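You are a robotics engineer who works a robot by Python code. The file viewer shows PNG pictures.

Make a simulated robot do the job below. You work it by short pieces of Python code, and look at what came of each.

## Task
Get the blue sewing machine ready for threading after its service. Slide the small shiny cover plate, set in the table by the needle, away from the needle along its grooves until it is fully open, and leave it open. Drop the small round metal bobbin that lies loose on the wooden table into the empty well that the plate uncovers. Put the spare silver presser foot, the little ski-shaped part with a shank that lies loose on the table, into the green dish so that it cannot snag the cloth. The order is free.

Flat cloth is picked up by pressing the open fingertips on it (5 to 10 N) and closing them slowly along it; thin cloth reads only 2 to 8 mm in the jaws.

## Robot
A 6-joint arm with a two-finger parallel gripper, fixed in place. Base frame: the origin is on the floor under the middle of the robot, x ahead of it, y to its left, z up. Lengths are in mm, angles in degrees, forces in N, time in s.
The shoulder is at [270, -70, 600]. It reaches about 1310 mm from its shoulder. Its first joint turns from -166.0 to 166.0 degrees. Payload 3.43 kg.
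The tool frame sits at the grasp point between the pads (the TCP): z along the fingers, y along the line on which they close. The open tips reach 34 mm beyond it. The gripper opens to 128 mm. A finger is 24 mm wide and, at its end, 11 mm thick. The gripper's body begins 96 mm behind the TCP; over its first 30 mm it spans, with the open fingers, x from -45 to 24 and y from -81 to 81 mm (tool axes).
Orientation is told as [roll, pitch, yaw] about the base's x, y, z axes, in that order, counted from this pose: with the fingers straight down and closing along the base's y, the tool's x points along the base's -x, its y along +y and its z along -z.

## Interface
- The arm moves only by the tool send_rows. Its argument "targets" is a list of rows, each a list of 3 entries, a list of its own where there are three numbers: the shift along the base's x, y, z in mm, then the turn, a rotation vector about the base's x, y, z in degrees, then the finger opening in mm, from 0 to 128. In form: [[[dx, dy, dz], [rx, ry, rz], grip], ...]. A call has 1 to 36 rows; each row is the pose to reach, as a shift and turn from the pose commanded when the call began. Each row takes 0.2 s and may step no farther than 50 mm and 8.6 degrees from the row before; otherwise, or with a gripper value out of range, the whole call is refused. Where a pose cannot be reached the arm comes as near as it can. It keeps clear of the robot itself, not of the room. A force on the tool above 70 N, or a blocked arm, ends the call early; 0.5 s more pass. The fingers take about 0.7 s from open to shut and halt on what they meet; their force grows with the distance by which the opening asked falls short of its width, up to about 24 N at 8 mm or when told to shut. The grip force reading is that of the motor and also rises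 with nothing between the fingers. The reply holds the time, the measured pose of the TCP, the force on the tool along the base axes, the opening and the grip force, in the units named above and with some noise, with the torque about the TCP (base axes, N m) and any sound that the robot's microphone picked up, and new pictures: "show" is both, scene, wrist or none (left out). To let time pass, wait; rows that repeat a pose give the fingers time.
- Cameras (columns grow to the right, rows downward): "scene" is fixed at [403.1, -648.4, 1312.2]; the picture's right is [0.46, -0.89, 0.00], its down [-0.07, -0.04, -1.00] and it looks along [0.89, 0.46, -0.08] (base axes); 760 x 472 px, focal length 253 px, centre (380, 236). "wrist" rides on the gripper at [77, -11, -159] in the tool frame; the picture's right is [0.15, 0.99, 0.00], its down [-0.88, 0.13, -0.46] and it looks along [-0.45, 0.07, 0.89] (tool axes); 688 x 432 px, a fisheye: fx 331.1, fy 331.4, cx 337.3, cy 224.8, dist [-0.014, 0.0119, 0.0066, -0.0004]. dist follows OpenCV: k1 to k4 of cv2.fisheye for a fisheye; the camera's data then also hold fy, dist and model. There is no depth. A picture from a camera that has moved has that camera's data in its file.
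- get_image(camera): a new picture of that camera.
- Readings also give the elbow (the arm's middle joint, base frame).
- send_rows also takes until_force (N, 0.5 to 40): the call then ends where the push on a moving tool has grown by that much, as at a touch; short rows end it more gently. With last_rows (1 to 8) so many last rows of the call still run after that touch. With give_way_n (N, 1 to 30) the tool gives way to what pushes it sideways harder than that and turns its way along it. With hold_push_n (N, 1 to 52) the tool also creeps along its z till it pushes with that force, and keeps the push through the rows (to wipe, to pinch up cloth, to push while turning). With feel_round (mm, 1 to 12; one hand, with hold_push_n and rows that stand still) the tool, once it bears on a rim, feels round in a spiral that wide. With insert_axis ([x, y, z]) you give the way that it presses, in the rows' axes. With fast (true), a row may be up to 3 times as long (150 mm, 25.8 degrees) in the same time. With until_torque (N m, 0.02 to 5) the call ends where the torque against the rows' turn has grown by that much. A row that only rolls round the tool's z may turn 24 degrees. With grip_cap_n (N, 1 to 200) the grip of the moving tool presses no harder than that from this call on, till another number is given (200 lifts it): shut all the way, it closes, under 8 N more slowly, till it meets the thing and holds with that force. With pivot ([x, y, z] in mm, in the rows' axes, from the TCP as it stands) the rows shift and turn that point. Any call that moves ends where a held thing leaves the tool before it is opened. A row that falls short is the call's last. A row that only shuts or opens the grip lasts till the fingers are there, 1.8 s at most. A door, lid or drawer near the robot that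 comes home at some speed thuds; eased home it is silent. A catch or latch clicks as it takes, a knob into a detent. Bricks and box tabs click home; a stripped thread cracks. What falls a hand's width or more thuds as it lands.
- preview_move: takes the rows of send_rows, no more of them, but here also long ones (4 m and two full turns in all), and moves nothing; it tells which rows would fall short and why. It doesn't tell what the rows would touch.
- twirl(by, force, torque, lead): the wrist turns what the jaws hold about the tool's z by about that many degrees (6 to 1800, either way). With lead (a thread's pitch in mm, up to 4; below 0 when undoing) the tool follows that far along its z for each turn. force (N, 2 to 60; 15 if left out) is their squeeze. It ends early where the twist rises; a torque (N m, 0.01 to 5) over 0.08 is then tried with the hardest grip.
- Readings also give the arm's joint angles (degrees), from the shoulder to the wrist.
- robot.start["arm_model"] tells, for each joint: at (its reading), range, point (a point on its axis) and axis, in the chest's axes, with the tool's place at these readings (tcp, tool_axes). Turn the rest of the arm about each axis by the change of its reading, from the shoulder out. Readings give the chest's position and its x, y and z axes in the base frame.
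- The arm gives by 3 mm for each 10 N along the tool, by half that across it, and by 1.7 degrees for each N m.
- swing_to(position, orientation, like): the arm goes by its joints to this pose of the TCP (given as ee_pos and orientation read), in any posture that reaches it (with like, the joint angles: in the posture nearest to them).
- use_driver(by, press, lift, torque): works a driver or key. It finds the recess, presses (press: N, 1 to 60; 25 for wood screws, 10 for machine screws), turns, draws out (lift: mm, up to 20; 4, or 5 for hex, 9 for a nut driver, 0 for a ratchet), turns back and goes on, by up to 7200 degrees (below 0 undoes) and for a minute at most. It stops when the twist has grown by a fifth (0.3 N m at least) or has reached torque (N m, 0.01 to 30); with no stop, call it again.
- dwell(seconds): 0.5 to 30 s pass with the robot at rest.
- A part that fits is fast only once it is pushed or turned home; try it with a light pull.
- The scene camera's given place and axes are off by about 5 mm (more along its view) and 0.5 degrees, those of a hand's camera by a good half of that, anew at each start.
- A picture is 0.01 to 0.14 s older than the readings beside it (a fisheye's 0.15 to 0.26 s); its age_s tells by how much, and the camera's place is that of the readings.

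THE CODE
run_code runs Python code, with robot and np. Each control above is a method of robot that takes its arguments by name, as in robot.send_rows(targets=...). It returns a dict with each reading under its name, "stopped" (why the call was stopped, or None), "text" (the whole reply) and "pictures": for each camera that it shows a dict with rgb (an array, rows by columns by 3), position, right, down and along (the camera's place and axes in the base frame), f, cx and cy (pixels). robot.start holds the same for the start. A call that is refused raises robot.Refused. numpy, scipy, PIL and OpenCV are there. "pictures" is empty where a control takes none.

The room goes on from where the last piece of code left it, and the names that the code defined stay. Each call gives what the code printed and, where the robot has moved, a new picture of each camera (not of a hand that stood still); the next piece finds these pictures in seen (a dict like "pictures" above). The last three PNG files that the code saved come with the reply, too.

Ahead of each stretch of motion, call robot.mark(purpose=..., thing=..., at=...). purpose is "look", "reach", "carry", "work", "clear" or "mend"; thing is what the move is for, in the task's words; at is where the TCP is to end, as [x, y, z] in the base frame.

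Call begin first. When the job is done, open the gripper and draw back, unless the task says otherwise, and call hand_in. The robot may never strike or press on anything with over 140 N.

Request:
begin()

```text
The code runs in /workdir/runs/start0.
clock: 0.0
ee_pos: [666.1, -162.1, 1096.9]
orientation: [0.1, 0.0, 0.0]
contact_force: [0.1, 0.4, -0.1]
ft_torque: [0.01, 0.0, 0.01]
gripper_width: 128.0
grip_force: 0.1
joint angles: [13.1, -9.8, 0.0, 83.7, 0.0, 106.0, -13.1]
elbow: [216.1, -57.5, 1172.5]
chest position: [270.6, 1.1, 598.4]
chest axes: [[1.0, 0.0, -0.0013], [0.0, 1.0, 0.0008], [0.0013, -0.0008, 1.0]]
at 0 s; pictures: scene, wrist
```

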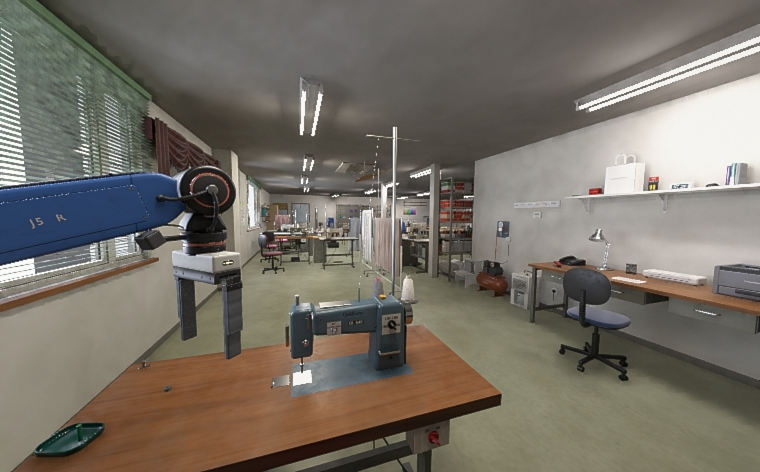

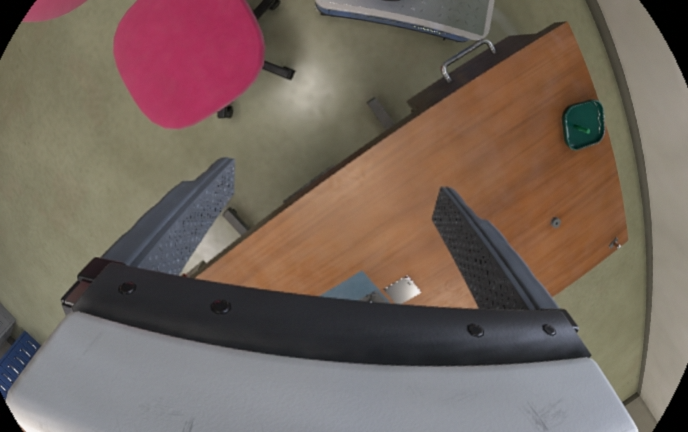

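```python
from PIL import Image
import cv2
S=robot.start
print(S.keys())
for k,p in S['pictures'].items():
    print(k,{a:b for a,b in p.items() if a!='rgb'})
print(S['arm_model'])
def crop(p,box,s,name):
    im=Image.fromarray(p['rgb']).crop(box)
    im=im.resize((int(im.width*s),int(im.height*s)),Image.BICUBIC); im.save(name)
sc=S['pictures']['scene']; wr=S['pictures']['wrist']
crop(sc,(240,270,440,420),6,'a.png')
crop(sc,(20,340,220,470),6,'b.png')
crop(wr,(320,80,660,320),4,'c.png')
```

```text
dict_keys(['stopped', 'text', 'clock', 'ee_pos', 'orientation', 'contact_force', 'ft_torque', 'gripper_width', 'grip_force', 'joint angles', 'elbow', 'chest position', 'chest axes', 'pictures', 'arm_model'])
scene {'position': array([ 403.1, -648.4, 1312.2]), 'right': array([ 0.4572, -0.8893,  0.    ]), 'down': array([-0.068 , -0.035 , -0.9971]), 'along': array([ 0.8867,  0.4559, -0.0765]), 'f': 253.1, 'cx': 380.0, 'cy': 236.0, 'age_s': 0.041}
wrist {'position': array([ 587.5, -174.2, 1256.5]), 'right': array([-0.146 ,  0.9893,  0.    ]), 'down': array([0.8803, 0.1298, 0.4563]), 'along': array([ 0.4515,  0.0666, -0.8899]), 'f': 331.1, 'cx': 337.3, 'cy': 224.8, 'fy': 331.4, 'dist': array([-0.014 ,  0.0119,  0.0066, -0.0004]), 'model': 'fisheye', 'age_s': 0.188}
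{'at': [13.1, -9.78, 0.0, 83.73, 0.02, 105.98, -13.06], 'range': [[-164.0, 164.0], [-84.0, 118.0], [0.0, 0.0], [2.0, 147.0], [-164.0, 164.0], [-115.0, 115.0], [-172.0, 172.0]], 'point': [[-0.6, -69.6, -163.4], [-0.8, -69.5, 1.6], [-29.4, -62.8, 170.8], [-53.2, -57.0, 573.2], [80.7, -88.1, 659.7], [390.9, -160.3, 751.9], [391.1, -160.3, 681.9]], 'axis': [[0.0013, -0.0008, -1.0], [0.2266, 0.974, -0.0005], [0.0, 0.0, 0.0], [0.2266, 0.974, -0.0005], [0.9357, -0.2175, 0.2779], [0.2265, 0.974, -0.0001], [0.0026, -0.0007, -1.0]], 'slides': [False, False, False, False, False, False, False], 'tcp': [391.6, -160.4, 500.9], 'tool_axes': [[-1.0, 0.0005, -0.0026], [0.0005, 1.0, -0.0007], [0.0026, -0.0007, -1.0]]}
at 0 s; pictures: a.png, b.png, c.png
```

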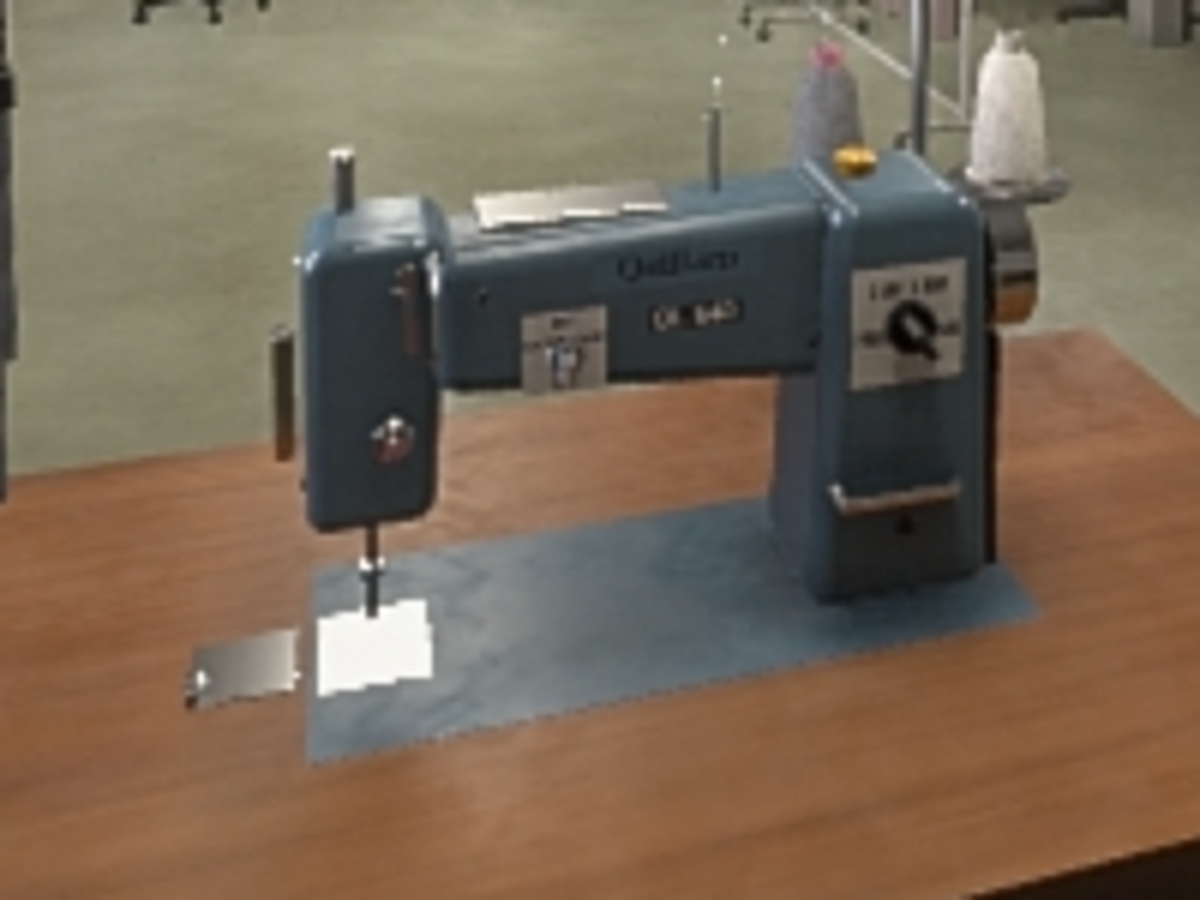

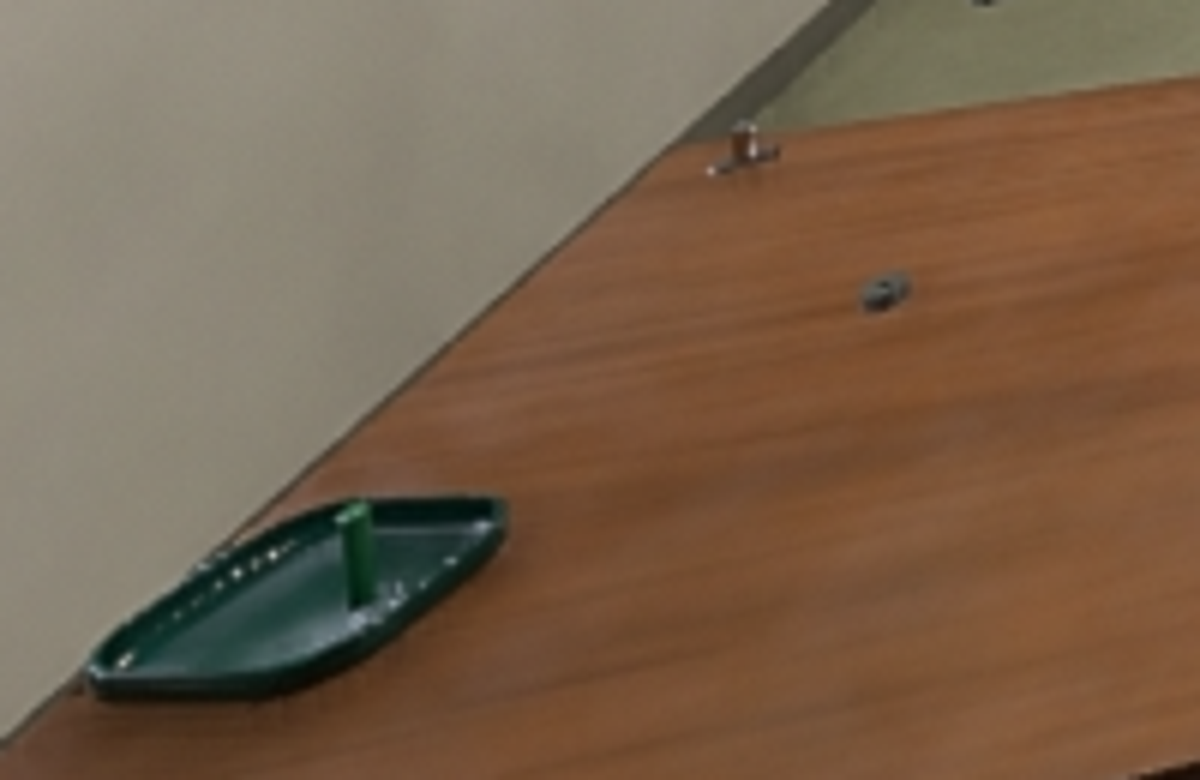

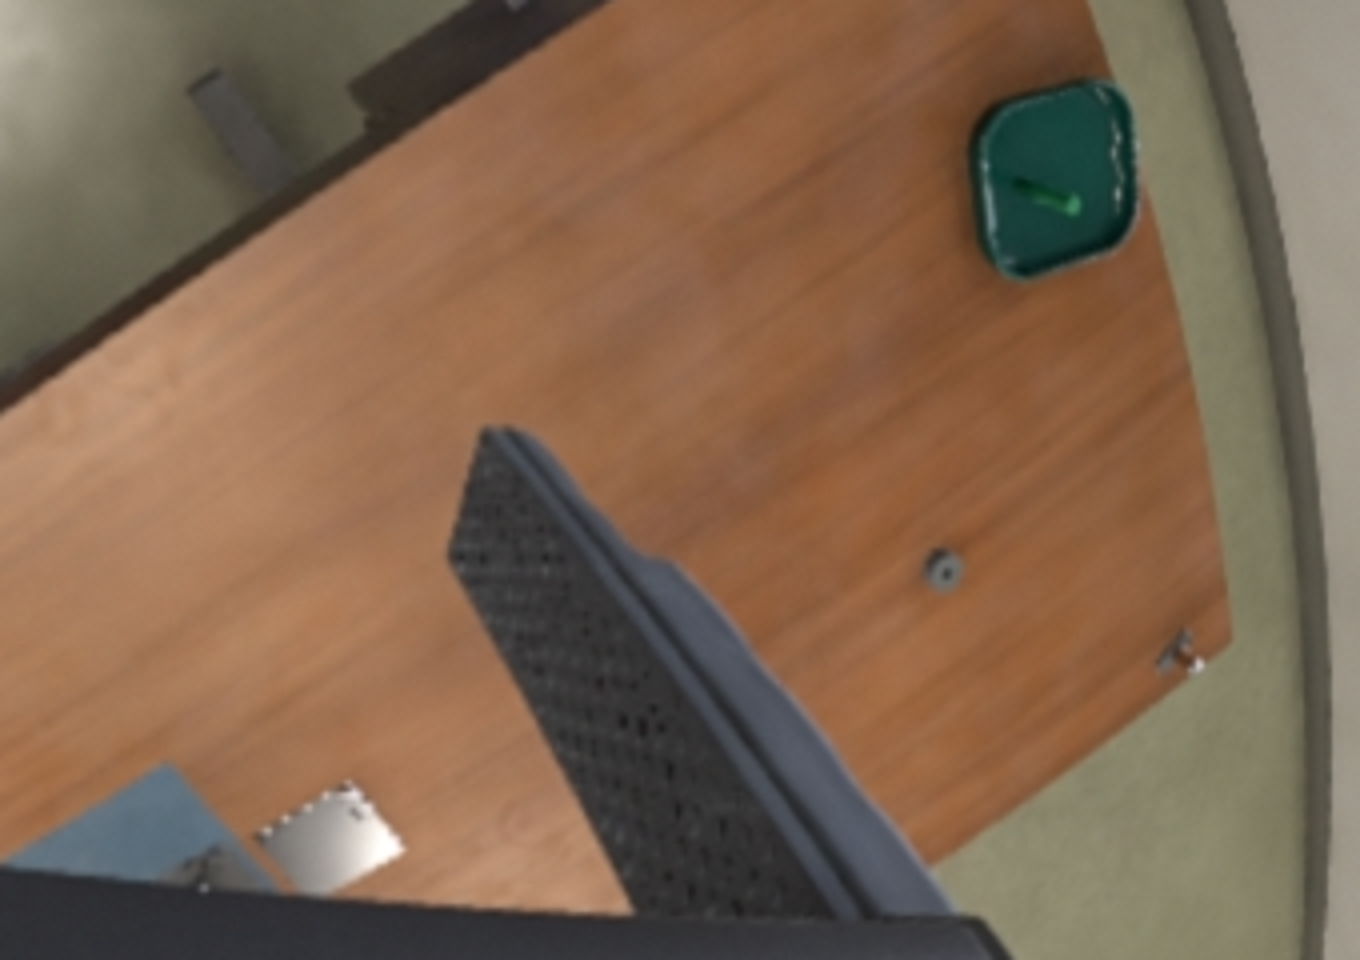

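```python
def ray(p,u,v):
    if p.get('model')=='fisheye':
        K=np.array([[p['f'],0,p['cx']],[0,p['fy'],p['cy']],[0,0,1]])
        x,y=cv2.fisheye.undistortPoints(np.array([[[u,v]]],float),K,np.array(p['dist'],float))[0,0]
    else:
        x,y=(u-p['cx'])/p['f'],(v-p['cy'])/p['f']
    d=np.array(p['right'])*x+np.array(p['down'])*y+np.array(p['along'])
    return np.array(p['position'],float),d/np.linalg.norm(d)
def proj(p,P):
    P=np.atleast_2d(np.array(P,float))-p['position']
    c=np.stack([P@p['right'],P@p['down'],P@p['along']],1)
    if p.get('model')=='fisheye':
        r=np.hypot(c[:,0],c[:,1]); th=np.arctan2(r,c[:,2]); k=p['dist']
        td=th*(1+k[0]*th**2+k[1]*th**4+k[2]*th**6+k[3]*th**8)
        s=td/np.maximum(r,1e-9)
        return np.stack([p['cx']+p['f']*c[:,0]*s,p['cy']+p['fy']*c[:,1]*s],1)
    return np.stack([p['cx']+p['f']*c[:,0]/c[:,2],p['cy']+p['f']*c[:,1]/c[:,2]],1)
def onz(p,u,v,z):
    o,d=ray(p,u,v); return o+d*(z-o[2])/d[2]
def tri(*obs):
    A=np.zeros((3,3));b=np.zeros(3);R=[]
    for p,u,v in obs:
        o,d=ray(p,u,v);M=np.eye(3)-np.outer(d,d);A+=M;b+=M@o;R.append((o,M))
    X=np.linalg.solve(A,b)
    return X.round(1),[round(float(np.linalg.norm(M@(X-o))),1) for o,M in R]
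np.set_printoptions(suppress=True,precision=2)
def A(x,y): return (sc,240+x/6-.5,270+y/6-.5)
def B(x,y): return (sc,20+x/6-.5,340+y/6-.5)
def C(x,y): return (wr,320+x/4-.5,80+y/4-.5)
print('bobbin',tri(B(885,289),C(945,570)))
print('foot top',tri(B(745,128),C(1195,665)))
print('peg top',tri(B(355,510),C(1073,205)))
print('peg base',tri(B(362,603),C(1020,187)))
print('table corner',tri(B(675,145),C(1232,640)))
print('plate near-left',tri(A(188,708),C(350,783)))
print('plate far-left',tri(A(195,645),C(405,848)))
print('plate near-right',tri(A(297,690),C(258,838)))
print('bed corner',tri(A(308,765),C(168,762)))
```

```text
bobbin (array([755.8, 255.2, 797.4]), [0.5, 0.5])
foot top (array([768.3, 435.5, 826.5]), [1.1, 1.1])
peg top (array([578.1, 230.1, 827.1]), [3.0, 3.0])
peg base (array([578.6, 233.8, 786.6]), [3.3, 3.3])
table corner (array([755. , 481.3, 811.3]), [3.0, 3.0])
plate near-left (array([915.9,   1.2, 777.3]), [2.0, 2.0])
plate far-left (array([948.8,  36.7, 780.7]), [3.1, 3.1])
plate near-right (array([957.2, -32.2, 771.6]), [2.6, 2.6])
bed corner (array([917.9, -82.6, 773.3]), [1.9, 1.9])
at 0 s; pictures: none, as the robot has not moved
```

```python
for z in (770,780):
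  print('z',z)
  for n,a,b in [('bobbin',B(885,295),C(943,570)),('foot',B(745,163),C(1175,650)),('peg base',B(362,603),C(1020,187)),('tcorner',B(675,145),C(1232,640)),('pl nl',A(188,708),C(350,783)),('pl fl',A(195,645),C(405,848)),('pl nr',A(297,690),C(258,838)),('bed',A(308,765),C(168,762))]:
    print(n,onz(*a,z),onz(*b,z))
z=775
for n,a in [('pl fr',A(297,628)),('bed nl',A(308,765)),('bed fl',A(314,570)),('bed nr',A(1040,612)),('np nl',A(318,695)),('np fl',A(318,617)),('np fr',A(428,600)),('np nr',A(433,678)),('needle',A(372,640))]:
    print(n,onz(*a,z))
print('table edges wrist',onz(wr,566,22,z),onz(wr,200,277,z),onz(wr,400,123,z),onz(wr,552,296,z))
print('table scene',onz(sc,501,393,z),onz(sc,422,325,z),onz(sc,220,466,z))
```

```text
z 770
bobbin [771.73 297.89 770.  ] [766.61 279.33 770.  ]
foot [792.54 514.57 770.  ] [786.23 488.55 770.  ]
peg base [581.54 264.76 770.  ] [581.23 246.02 770.  ]
tcorner [781.52 577.04 770.  ] [773.36 540.02 770.  ]
pl nl [925.54  10.7  770.  ] [918.62   4.12 770.  ]
pl fl [963.96  51.57 770.  ] [953.12  41.58 770.  ]
pl nr [962.43 -29.5  770.  ] [955.25 -31.46 770.  ]
bed [923.64 -78.61 770.  ] [917.94 -81.64 770.  ]
z 780
bobbin [764.93 280.44 780.  ] [762.93 270.01 780.  ]
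foot [785.36 493.12 780.  ] [782.14 474.93 780.  ]
peg base [578.25 247.92 780.  ] [581.36 237.38 780.  ]
tcorner [774.54 554.44 780.  ] [769.54 525.34 780.  ]
pl nl [915.9   -1.45 780.  ] [911.81   0.45 780.  ]
pl fl [953.62  38.66 780.  ] [945.6   37.15 780.  ]
pl nr [952.11 -40.91 780.  ] [947.69 -34.39 780.  ]
bed [914.04 -89.12 780.  ] [911.15 -83.54 780.  ]
pl fr [996.01   6.24 775.  ]
bed nl [918.84 -83.86 775.  ]
bed fl [1041.87   41.08  775.  ]
bed nr [1203.74 -365.15  775.  ]
np nl [959.46 -48.26 775.  ]
np fl [1008.96    3.4   775.  ]
np fr [1050.39  -41.61  775.  ]
np nr [998.04 -93.04 775.  ]
needle [1007.41  -39.73  775.  ]
table edges wrist [414.57 173.2  775.  ] [ 981.75 -382.76  775.  ] [652.17 -71.52 775.  ] [939.35 366.62 775.  ]
table scene [1224.81 -641.41  775.  ] [1583.67 -276.09  775.  ] [ 696.07 -109.19  775.  ]
at 0 s; pictures: none, as the robot has not moved
```

```python
from scipy.spatial.transform import Rotation as Rot, Slerp
R0=np.diag([-1.,1,-1])
def Rm(o): return Rot.from_euler('xyz',o,degrees=True).as_matrix()@R0
cmd={'p':np.array(S['ee_pos'],float),'R':Rm([0,0,0]),'g':128.}
def mkrows(wps,g=None,vmax=42.,wmax=7.,nmin=2,gspan=(0,1),hold=0):
    # wps: list of (pos,R); smooth path through rounded corners
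    P=[cmd['p']]+[np.array(w[0],float) for w in wps]
    Rs=[cmd['R']]+[w[1] for w in wps]
    seg=[max(np.linalg.norm(P[i+1]-P[i])/vmax,np.degrees(Rot.from_matrix(Rs[i+1]@Rs[i].T).magnitude())/wmax,1e-3) for i in range(len(wps))]
    T=np.r_[0,np.cumsum(seg)]
    n=max(nmin,int(np.ceil(T[-1]*1.35)))
    t=np.arange(1,n+1)/n
    a=.25; vp=1/(1-a)
    s=np.where(t<a,vp*t*t/(2*a),np.where(t>1-a,1-vp*(1-t)**2/(2*a),vp*(t-a/2)))
    sl=Slerp(T,Rot.from_matrix(Rs)); P=np.array(P)
    g=cmd['g'] if g is None else g
    rows=[]
    for ti,si in zip(t,s):
        x=min(si*T[-1],T[-1])
        p=np.array([np.interp(x,T,P[:,k]) for k in range(3)])
        rv=Rot.from_matrix(sl(x).as_matrix()@cmd['R'].T).as_rotvec(degrees=True)
        gi=g if ti>=gspan[0] else cmd['g']
        rows.append([(p-cmd['p']).round(2).tolist(),rv.round(3).tolist(),float(gi)])
    rows+= [rows[-1]]*hold
    return rows,P[-1],Rs[-1],g
def rep(r):
    print({k:r[k] for k in ('stopped','clock','ee_pos','orientation','contact_force','ft_torque','gripper_width','grip_force','joint angles')})
def go(wps,g=None,kw={},**k):
    rows,p,R,g=mkrows(wps,g,**k)
    r=robot.send_rows(targets=rows,**kw)
    cmd['g']=g
    if r['stopped']:
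        cmd['p']=np.array(r['ee_pos'],float);cmd['R']=Rm(r['orientation'])
    else:
        cmd['p']=p;cmd['R']=R
    rep(r);return r
def prev(wps,g=None,**k):
    rows,*_=mkrows(wps,g,**k); print(len(rows),robot.preview_move(targets=rows)['text'])
yaw=-44.6
U=np.array([-np.cos(np.radians(yaw)),-np.sin(np.radians(yaw)),0]);V=np.array([U[1],-U[0],0]);Z=np.array([0,0,1.])
pc=np.array([954,3,776.])
p1=pc+U*65+Z*105
R1=Rm([0,-15,yaw])
print(U,V,p1)
prev([(p1,R1)],70)
```

```text
[-0.71  0.7   0.  ] [0.7  0.71 0.  ] [907.72  48.64 881.  ]
13 every row is in reach
at 0 s; pictures: scene, wrist
```

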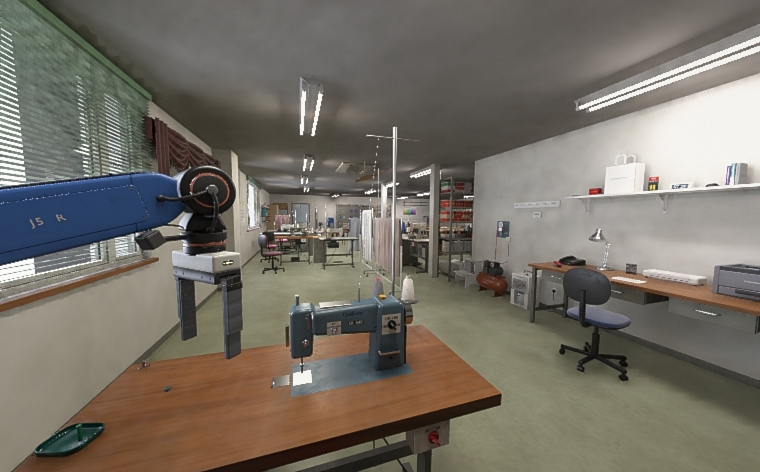

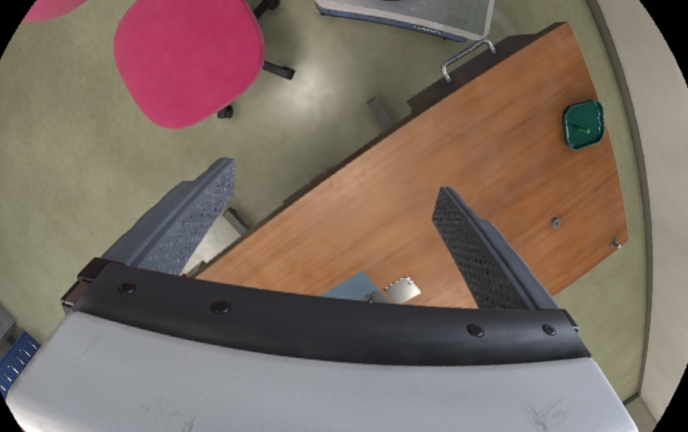

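```python
p1=pc+U*55+Z*95
R1=Rm([0,-18,yaw])
robot.mark(purpose='reach',thing='cover plate',at=p1.tolist())
r=go([(p1,R1)],70)
w1=robot.get_image(camera='wrist')['pictures']['wrist']; s1=robot.get_image(camera='scene')['pictures']['scene']
crop(w1,(220,110,460,300),5,'a.png'); crop(s1,(200,270,400,420),6,'b.png')
```

```text
{'stopped': None, 'clock': 3.8, 'ee_pos': [911.6, 42.5, 872.6], 'orientation': [-0.1, -17.8, -44.6], 'contact_force': [0.3, 0.6, 0.9], 'ft_torque': [-0.03, 0.0, 0.0], 'gripper_width': 69.9, 'grip_force': 0.1, 'joint angles': [-16.0, 7.7, 0.0, 93.1, -16.5, 70.9, 64.9]}
at 4 s; pictures: scene, wrist, a.png, b.png
```

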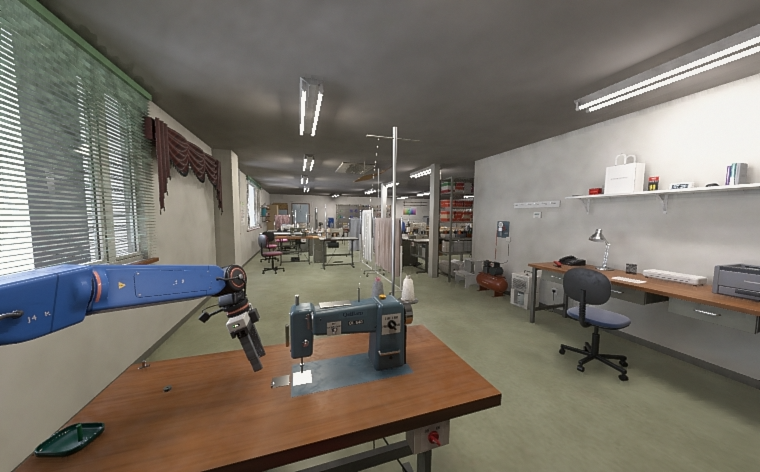

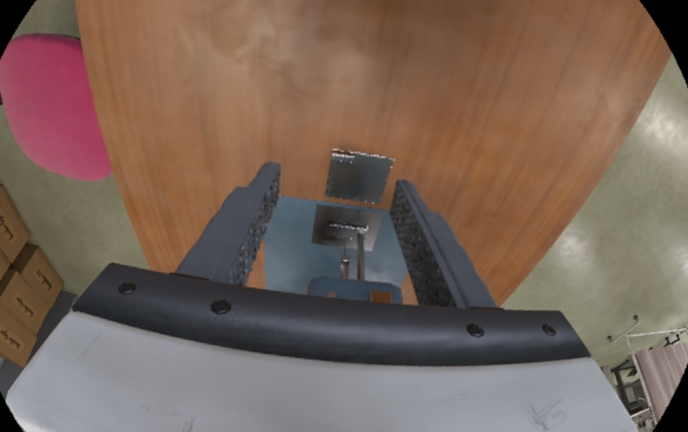

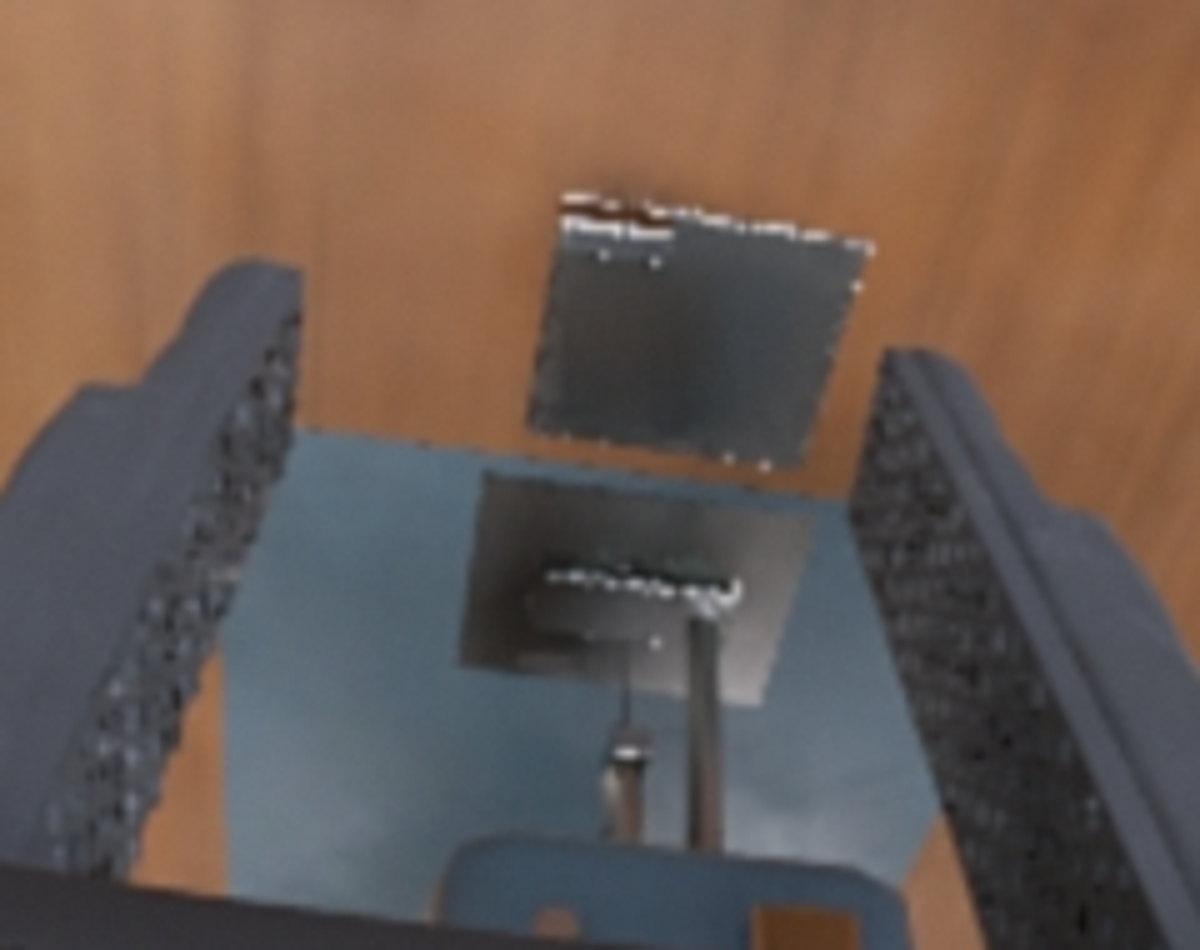

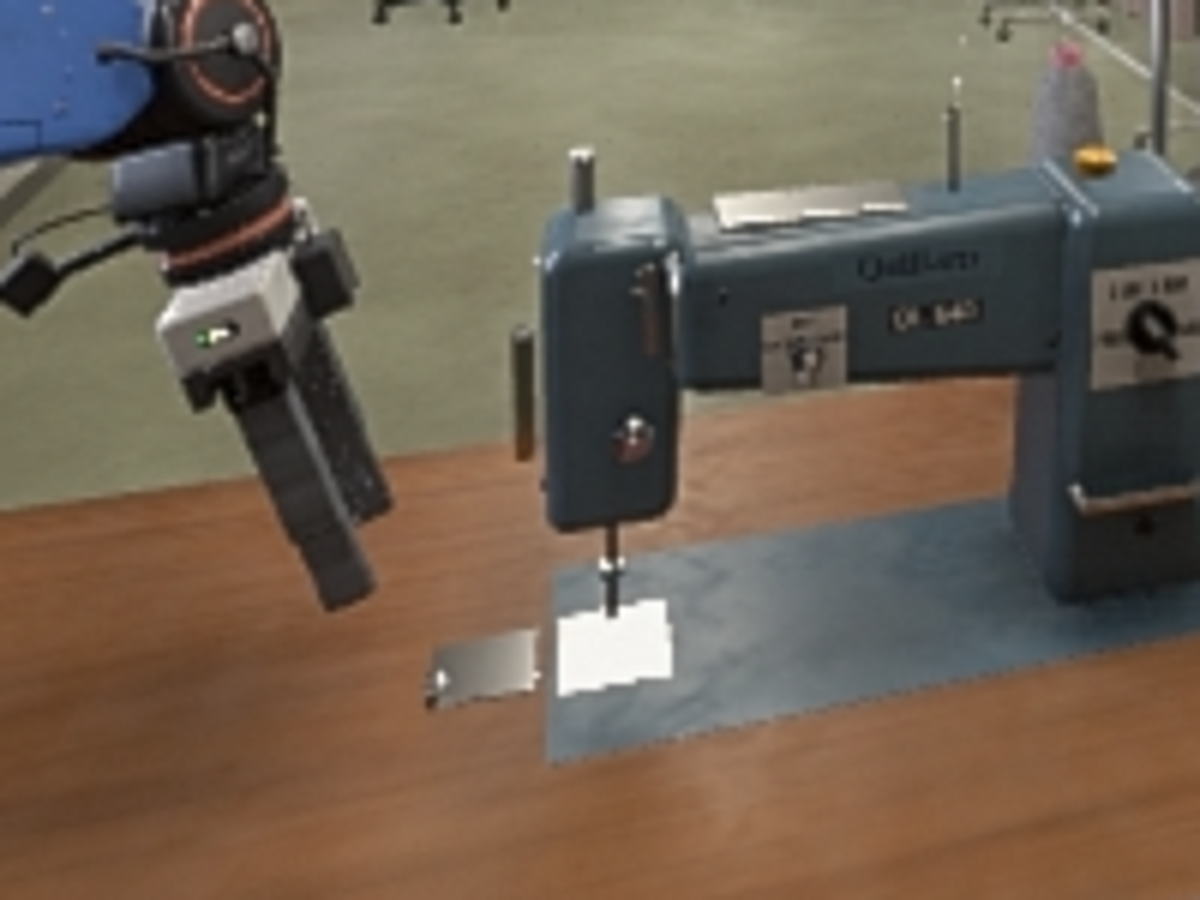

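```python
def avg(cam,n=6):
    ps=[robot.get_image(camera=cam) for _ in range(n)]
    p=dict(ps[-1]['pictures'][cam]); p['rgb']=np.mean([q['pictures'][cam]['rgb'].astype(float) for q in ps],0).round().astype(np.uint8)
    for k in('position','right','down','along'): p[k]=np.mean([q['pictures'][cam][k] for q in ps],0)
    if 'ee_pos' in ps[-1]: p['ee']=np.mean([q['ee_pos'] for q in ps],0); p['ori']=np.mean([q['orientation'] for q in ps],0)
    return p
w1=avg('wrist'); s1=avg('scene')
print({a:b for a,b in w1.items() if a!='rgb'})
crop(w1,(315,138,405,213),13,'a.png'); crop(s1,(262,365,322,400),18,'b.png'); crop(wr,(375,265,435,310),18,'c.png')
def D(x,y): return (w1,220+x/5-.5,110+y/5-.5)
def uv(P): P=np.array(P)-pc; return np.array([P@U,P@V,P[2]+pc[2]])
for n,o in [('nl',(A(188,708),C(350,783),D(560,197))),('fl',(A(195,645),C(405,848),D(873,243))),('nr',(A(297,690),C(258,838),D(527,430))),('fr',(A(297,628),D(803,468))),('np nl',(A(318,695),D(485,473))),('np fl',(A(318,617),D(815,517))),('np fr',(A(428,600),D(762,705))),('np nr',(A(433,678),D(460,665)))]:
    X,e=tri(*o); print(n,uv(X),e,uv(onz(*o[-1],776)), uv(tri(*o[1:])[0]) if len(o)==3 else '')
```

```text
{'position': array([ 816.7,  121.1, 1001.9]), 'right': array([ 0.6 ,  0.8 , -0.04]), 'down': array([ 0.59, -0.4 ,  0.7 ]), 'along': array([ 0.55, -0.44, -0.71]), 'f': 331.1, 'cx': 337.3, 'cy': 224.8, 'fy': 331.4, 'dist': array([-0.01,  0.01,  0.01, -0.  ]), 'model': 'fisheye', 'age_s': 0.181}
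nl [ 26.3   -8.94 759.5 ] [5.8, 6.8, 4.1] [ 40.75  -7.33 776.  ] [ 20.98  -6.36 745.3 ]
fl [ 27.54  45.31 760.  ] [6.6, 8.3, 4.2] [ 41.14  43.84 776.  ] [ 20.57  51.91 741.2 ]
nr [-28.02  -7.9  757.4 ] [5.5, 5.6, 3.5] [ -8.34  -6.91 776.  ] [-32.98  -6.24 746.5 ]
fr [-24.6   48.83 761.5 ] [3.5, 3.5] [ -8.28  43.26 776.  ] 
np nl [-37.46 -12.35 759.5 ] [2.5, 2.5] [-19.78 -13.32 776.  ] 
np fl [-36.09  53.98 762.5 ] [3.7, 3.7] [-19.59  48.17 776.  ] 
np fr [-98.69  57.15 758.2 ] [4.0, 4.0] [-73.29  49.76 776.  ] 
np nr [-98.42 -12.5  756.1 ] [2.5, 2.5] [-72.65 -13.43 776.  ]
at 4 s; pictures: a.png, b.png, c.png
```

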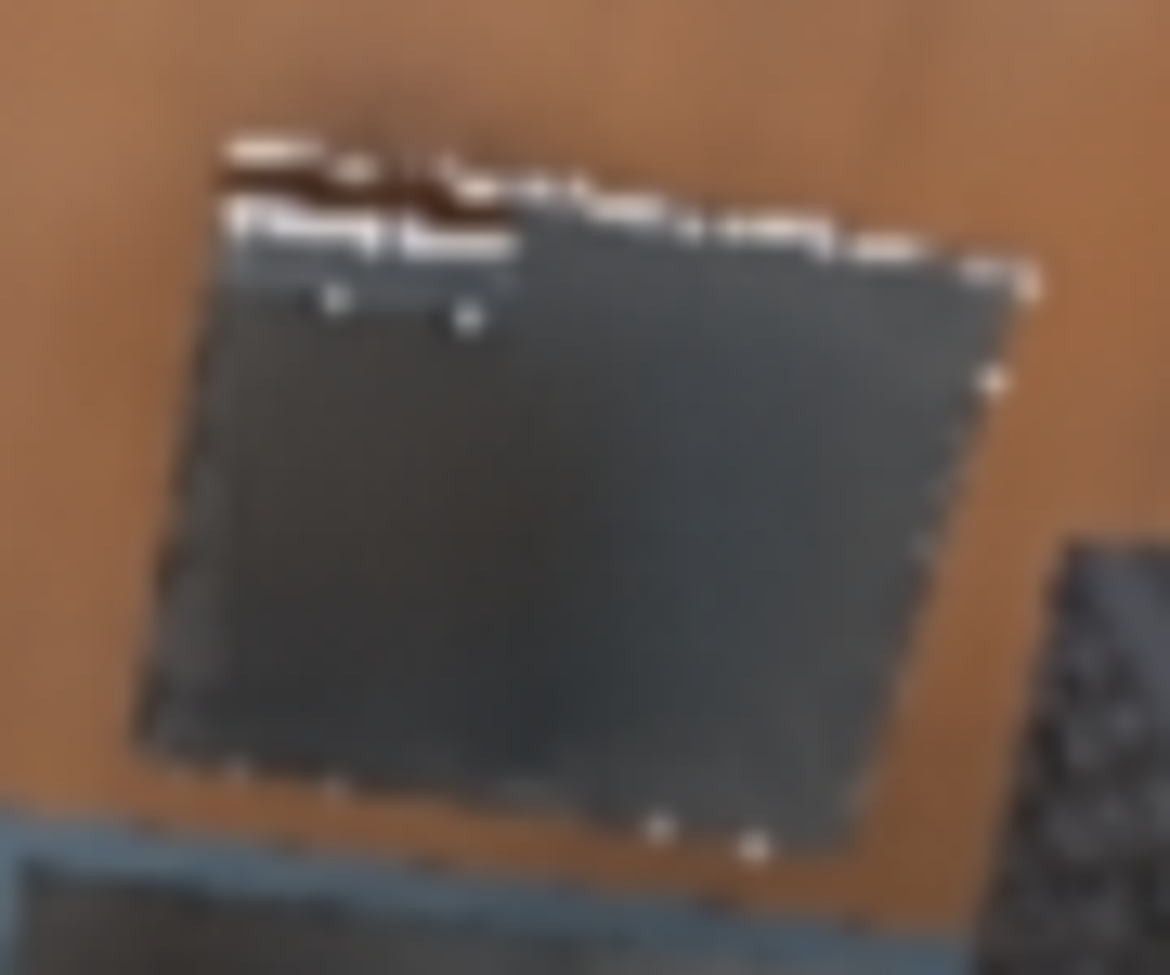

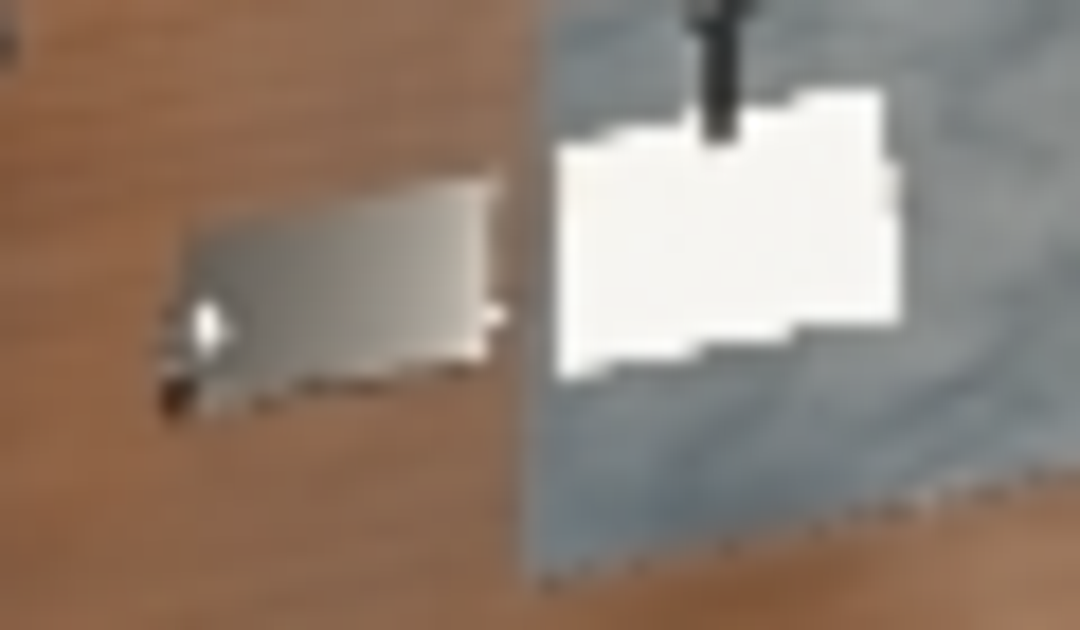

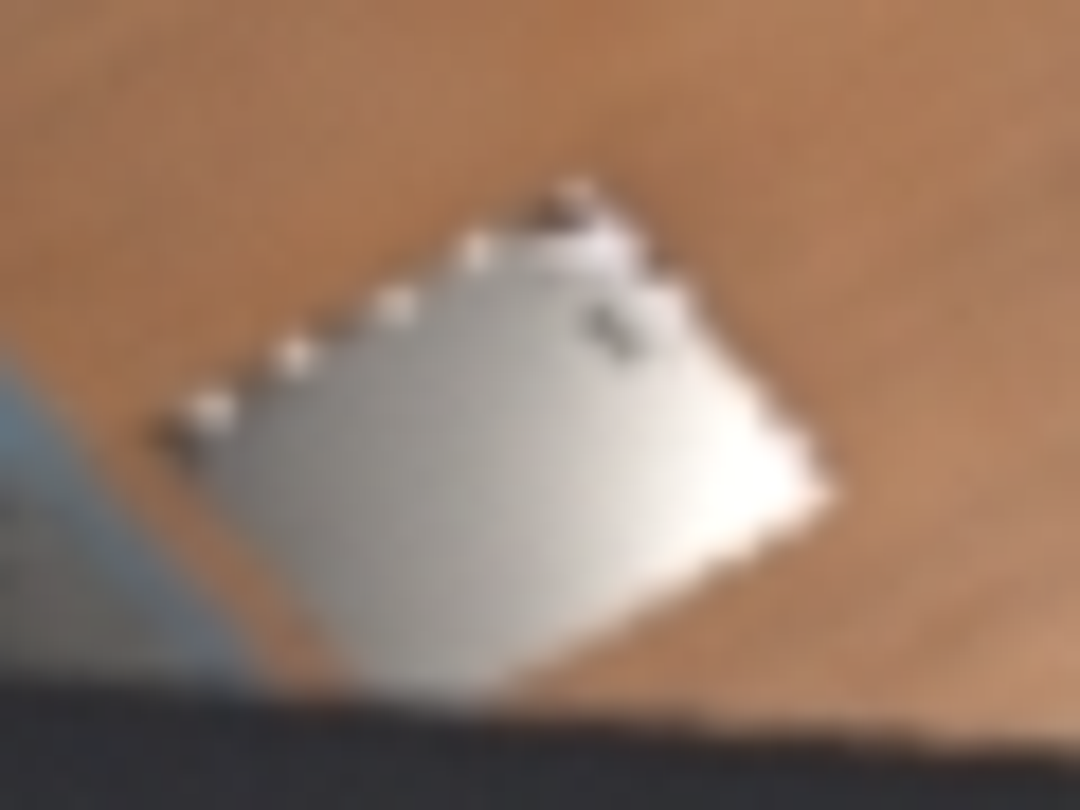

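```python
np.set_printoptions(suppress=True,precision=3)
q=robot.get_image(camera='wrist'); print(q['text'], q.keys())
def toolcam(p,ee,ori):
    R=Rm(ori); return R.T@(p['position']-np.array(ee)),R.T@np.stack([p['right'],p['down'],p['along']],1)
print(toolcam(wr,S['ee_pos'],S['orientation'])); print(toolcam(w1,r['ee_pos'],r['orientation']))
def mark(p,pts,box,s,name):
    im=Image.fromarray(p['rgb']).crop(box); im=np.array(im.resize((int(im.width*s),int(im.height*s)),Image.BICUBIC))
    for u,v in proj(p,pts):
        cv2.circle(im,(int((u+.5-box[0])*s),int((v+.5-box[1])*s)),3,(255,0,0),-1)
    Image.fromarray(im).save(name)
def tips(ee,ori,g): return [np.array(ee)+Rm(ori)@np.array([x,sg*(g/2+t),34]) for x in(12,-12) for sg in(-1,1) for t in (0,11)]
r1=r
mark(w1,tips(r['ee_pos'],r['orientation'],70),(230,140,450,260),6,'a.png')
mark(wr,tips(S['ee_pos'],S['orientation'],128),(190,130,490,260),4.5,'b.png')
mark(s1,tips(r['ee_pos'],r['orientation'],70),(220,320,300,400),10,'c.png')
```

```text
taken dict_keys(['stopped', 'text', 'taken', 'pictures'])
(array([  78.6  ,  -11.821, -159.621]), array([[ 0.146, -0.88 , -0.452],
       [ 0.989,  0.131,  0.065],
       [ 0.002, -0.456,  0.89 ]]))
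(array([  77.357,  -10.949, -160.619]), array([[ 0.146, -0.881, -0.451],
       [ 0.989,  0.129,  0.069],
       [-0.003, -0.456,  0.89 ]]))
at 4 s; pictures: a.png, b.png, c.png
```

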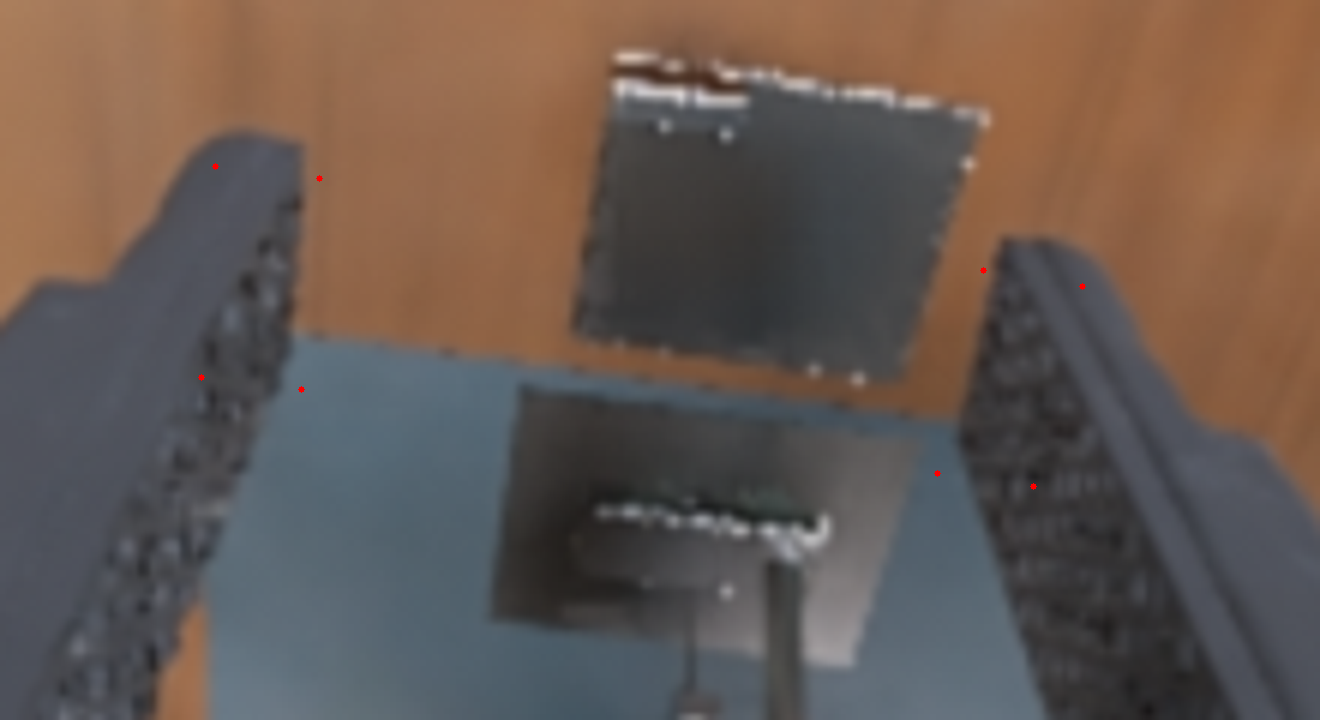

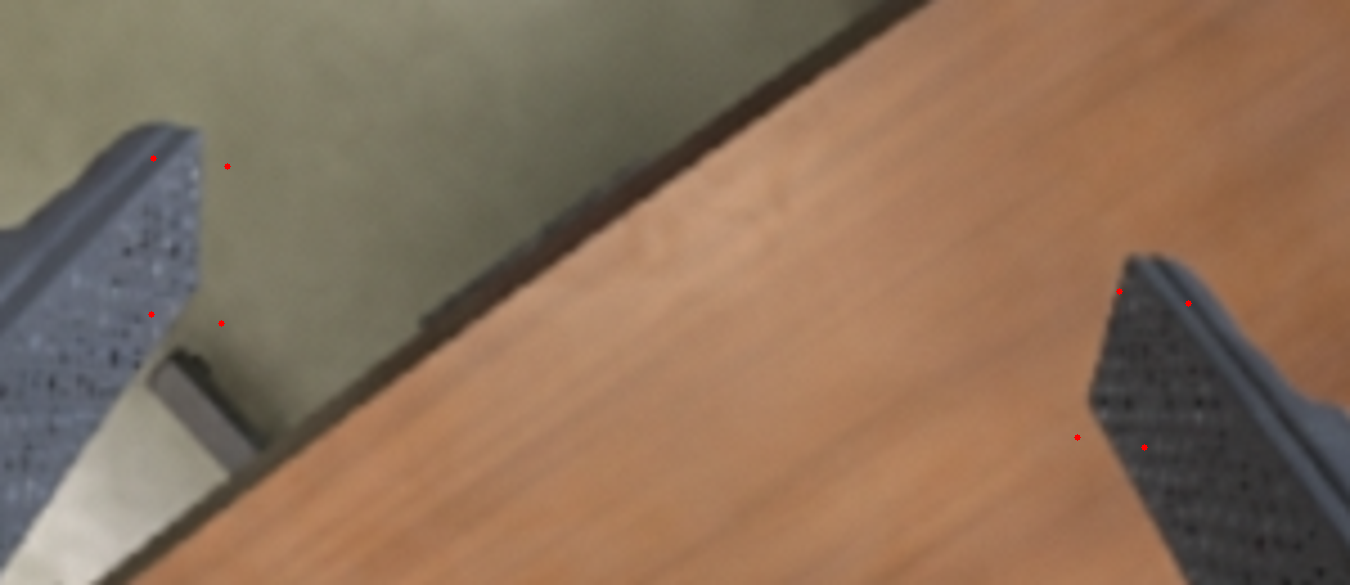

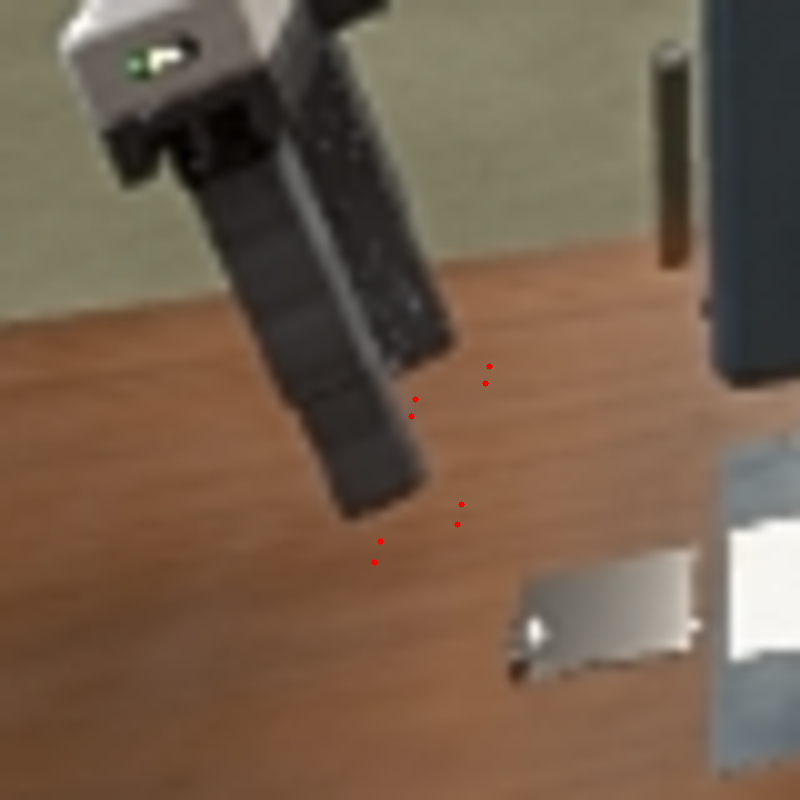

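```python
mark(sc,tips(S['ee_pos'],S['orientation'],128),(165,300,260,375),12,'a.png')
crop(wr,(310,255,440,315),10,'b.png')
crop(wr,(530,190,650,270),10,'c.png')
```

```text
at 4 s; pictures: a.png, b.png, c.png
```

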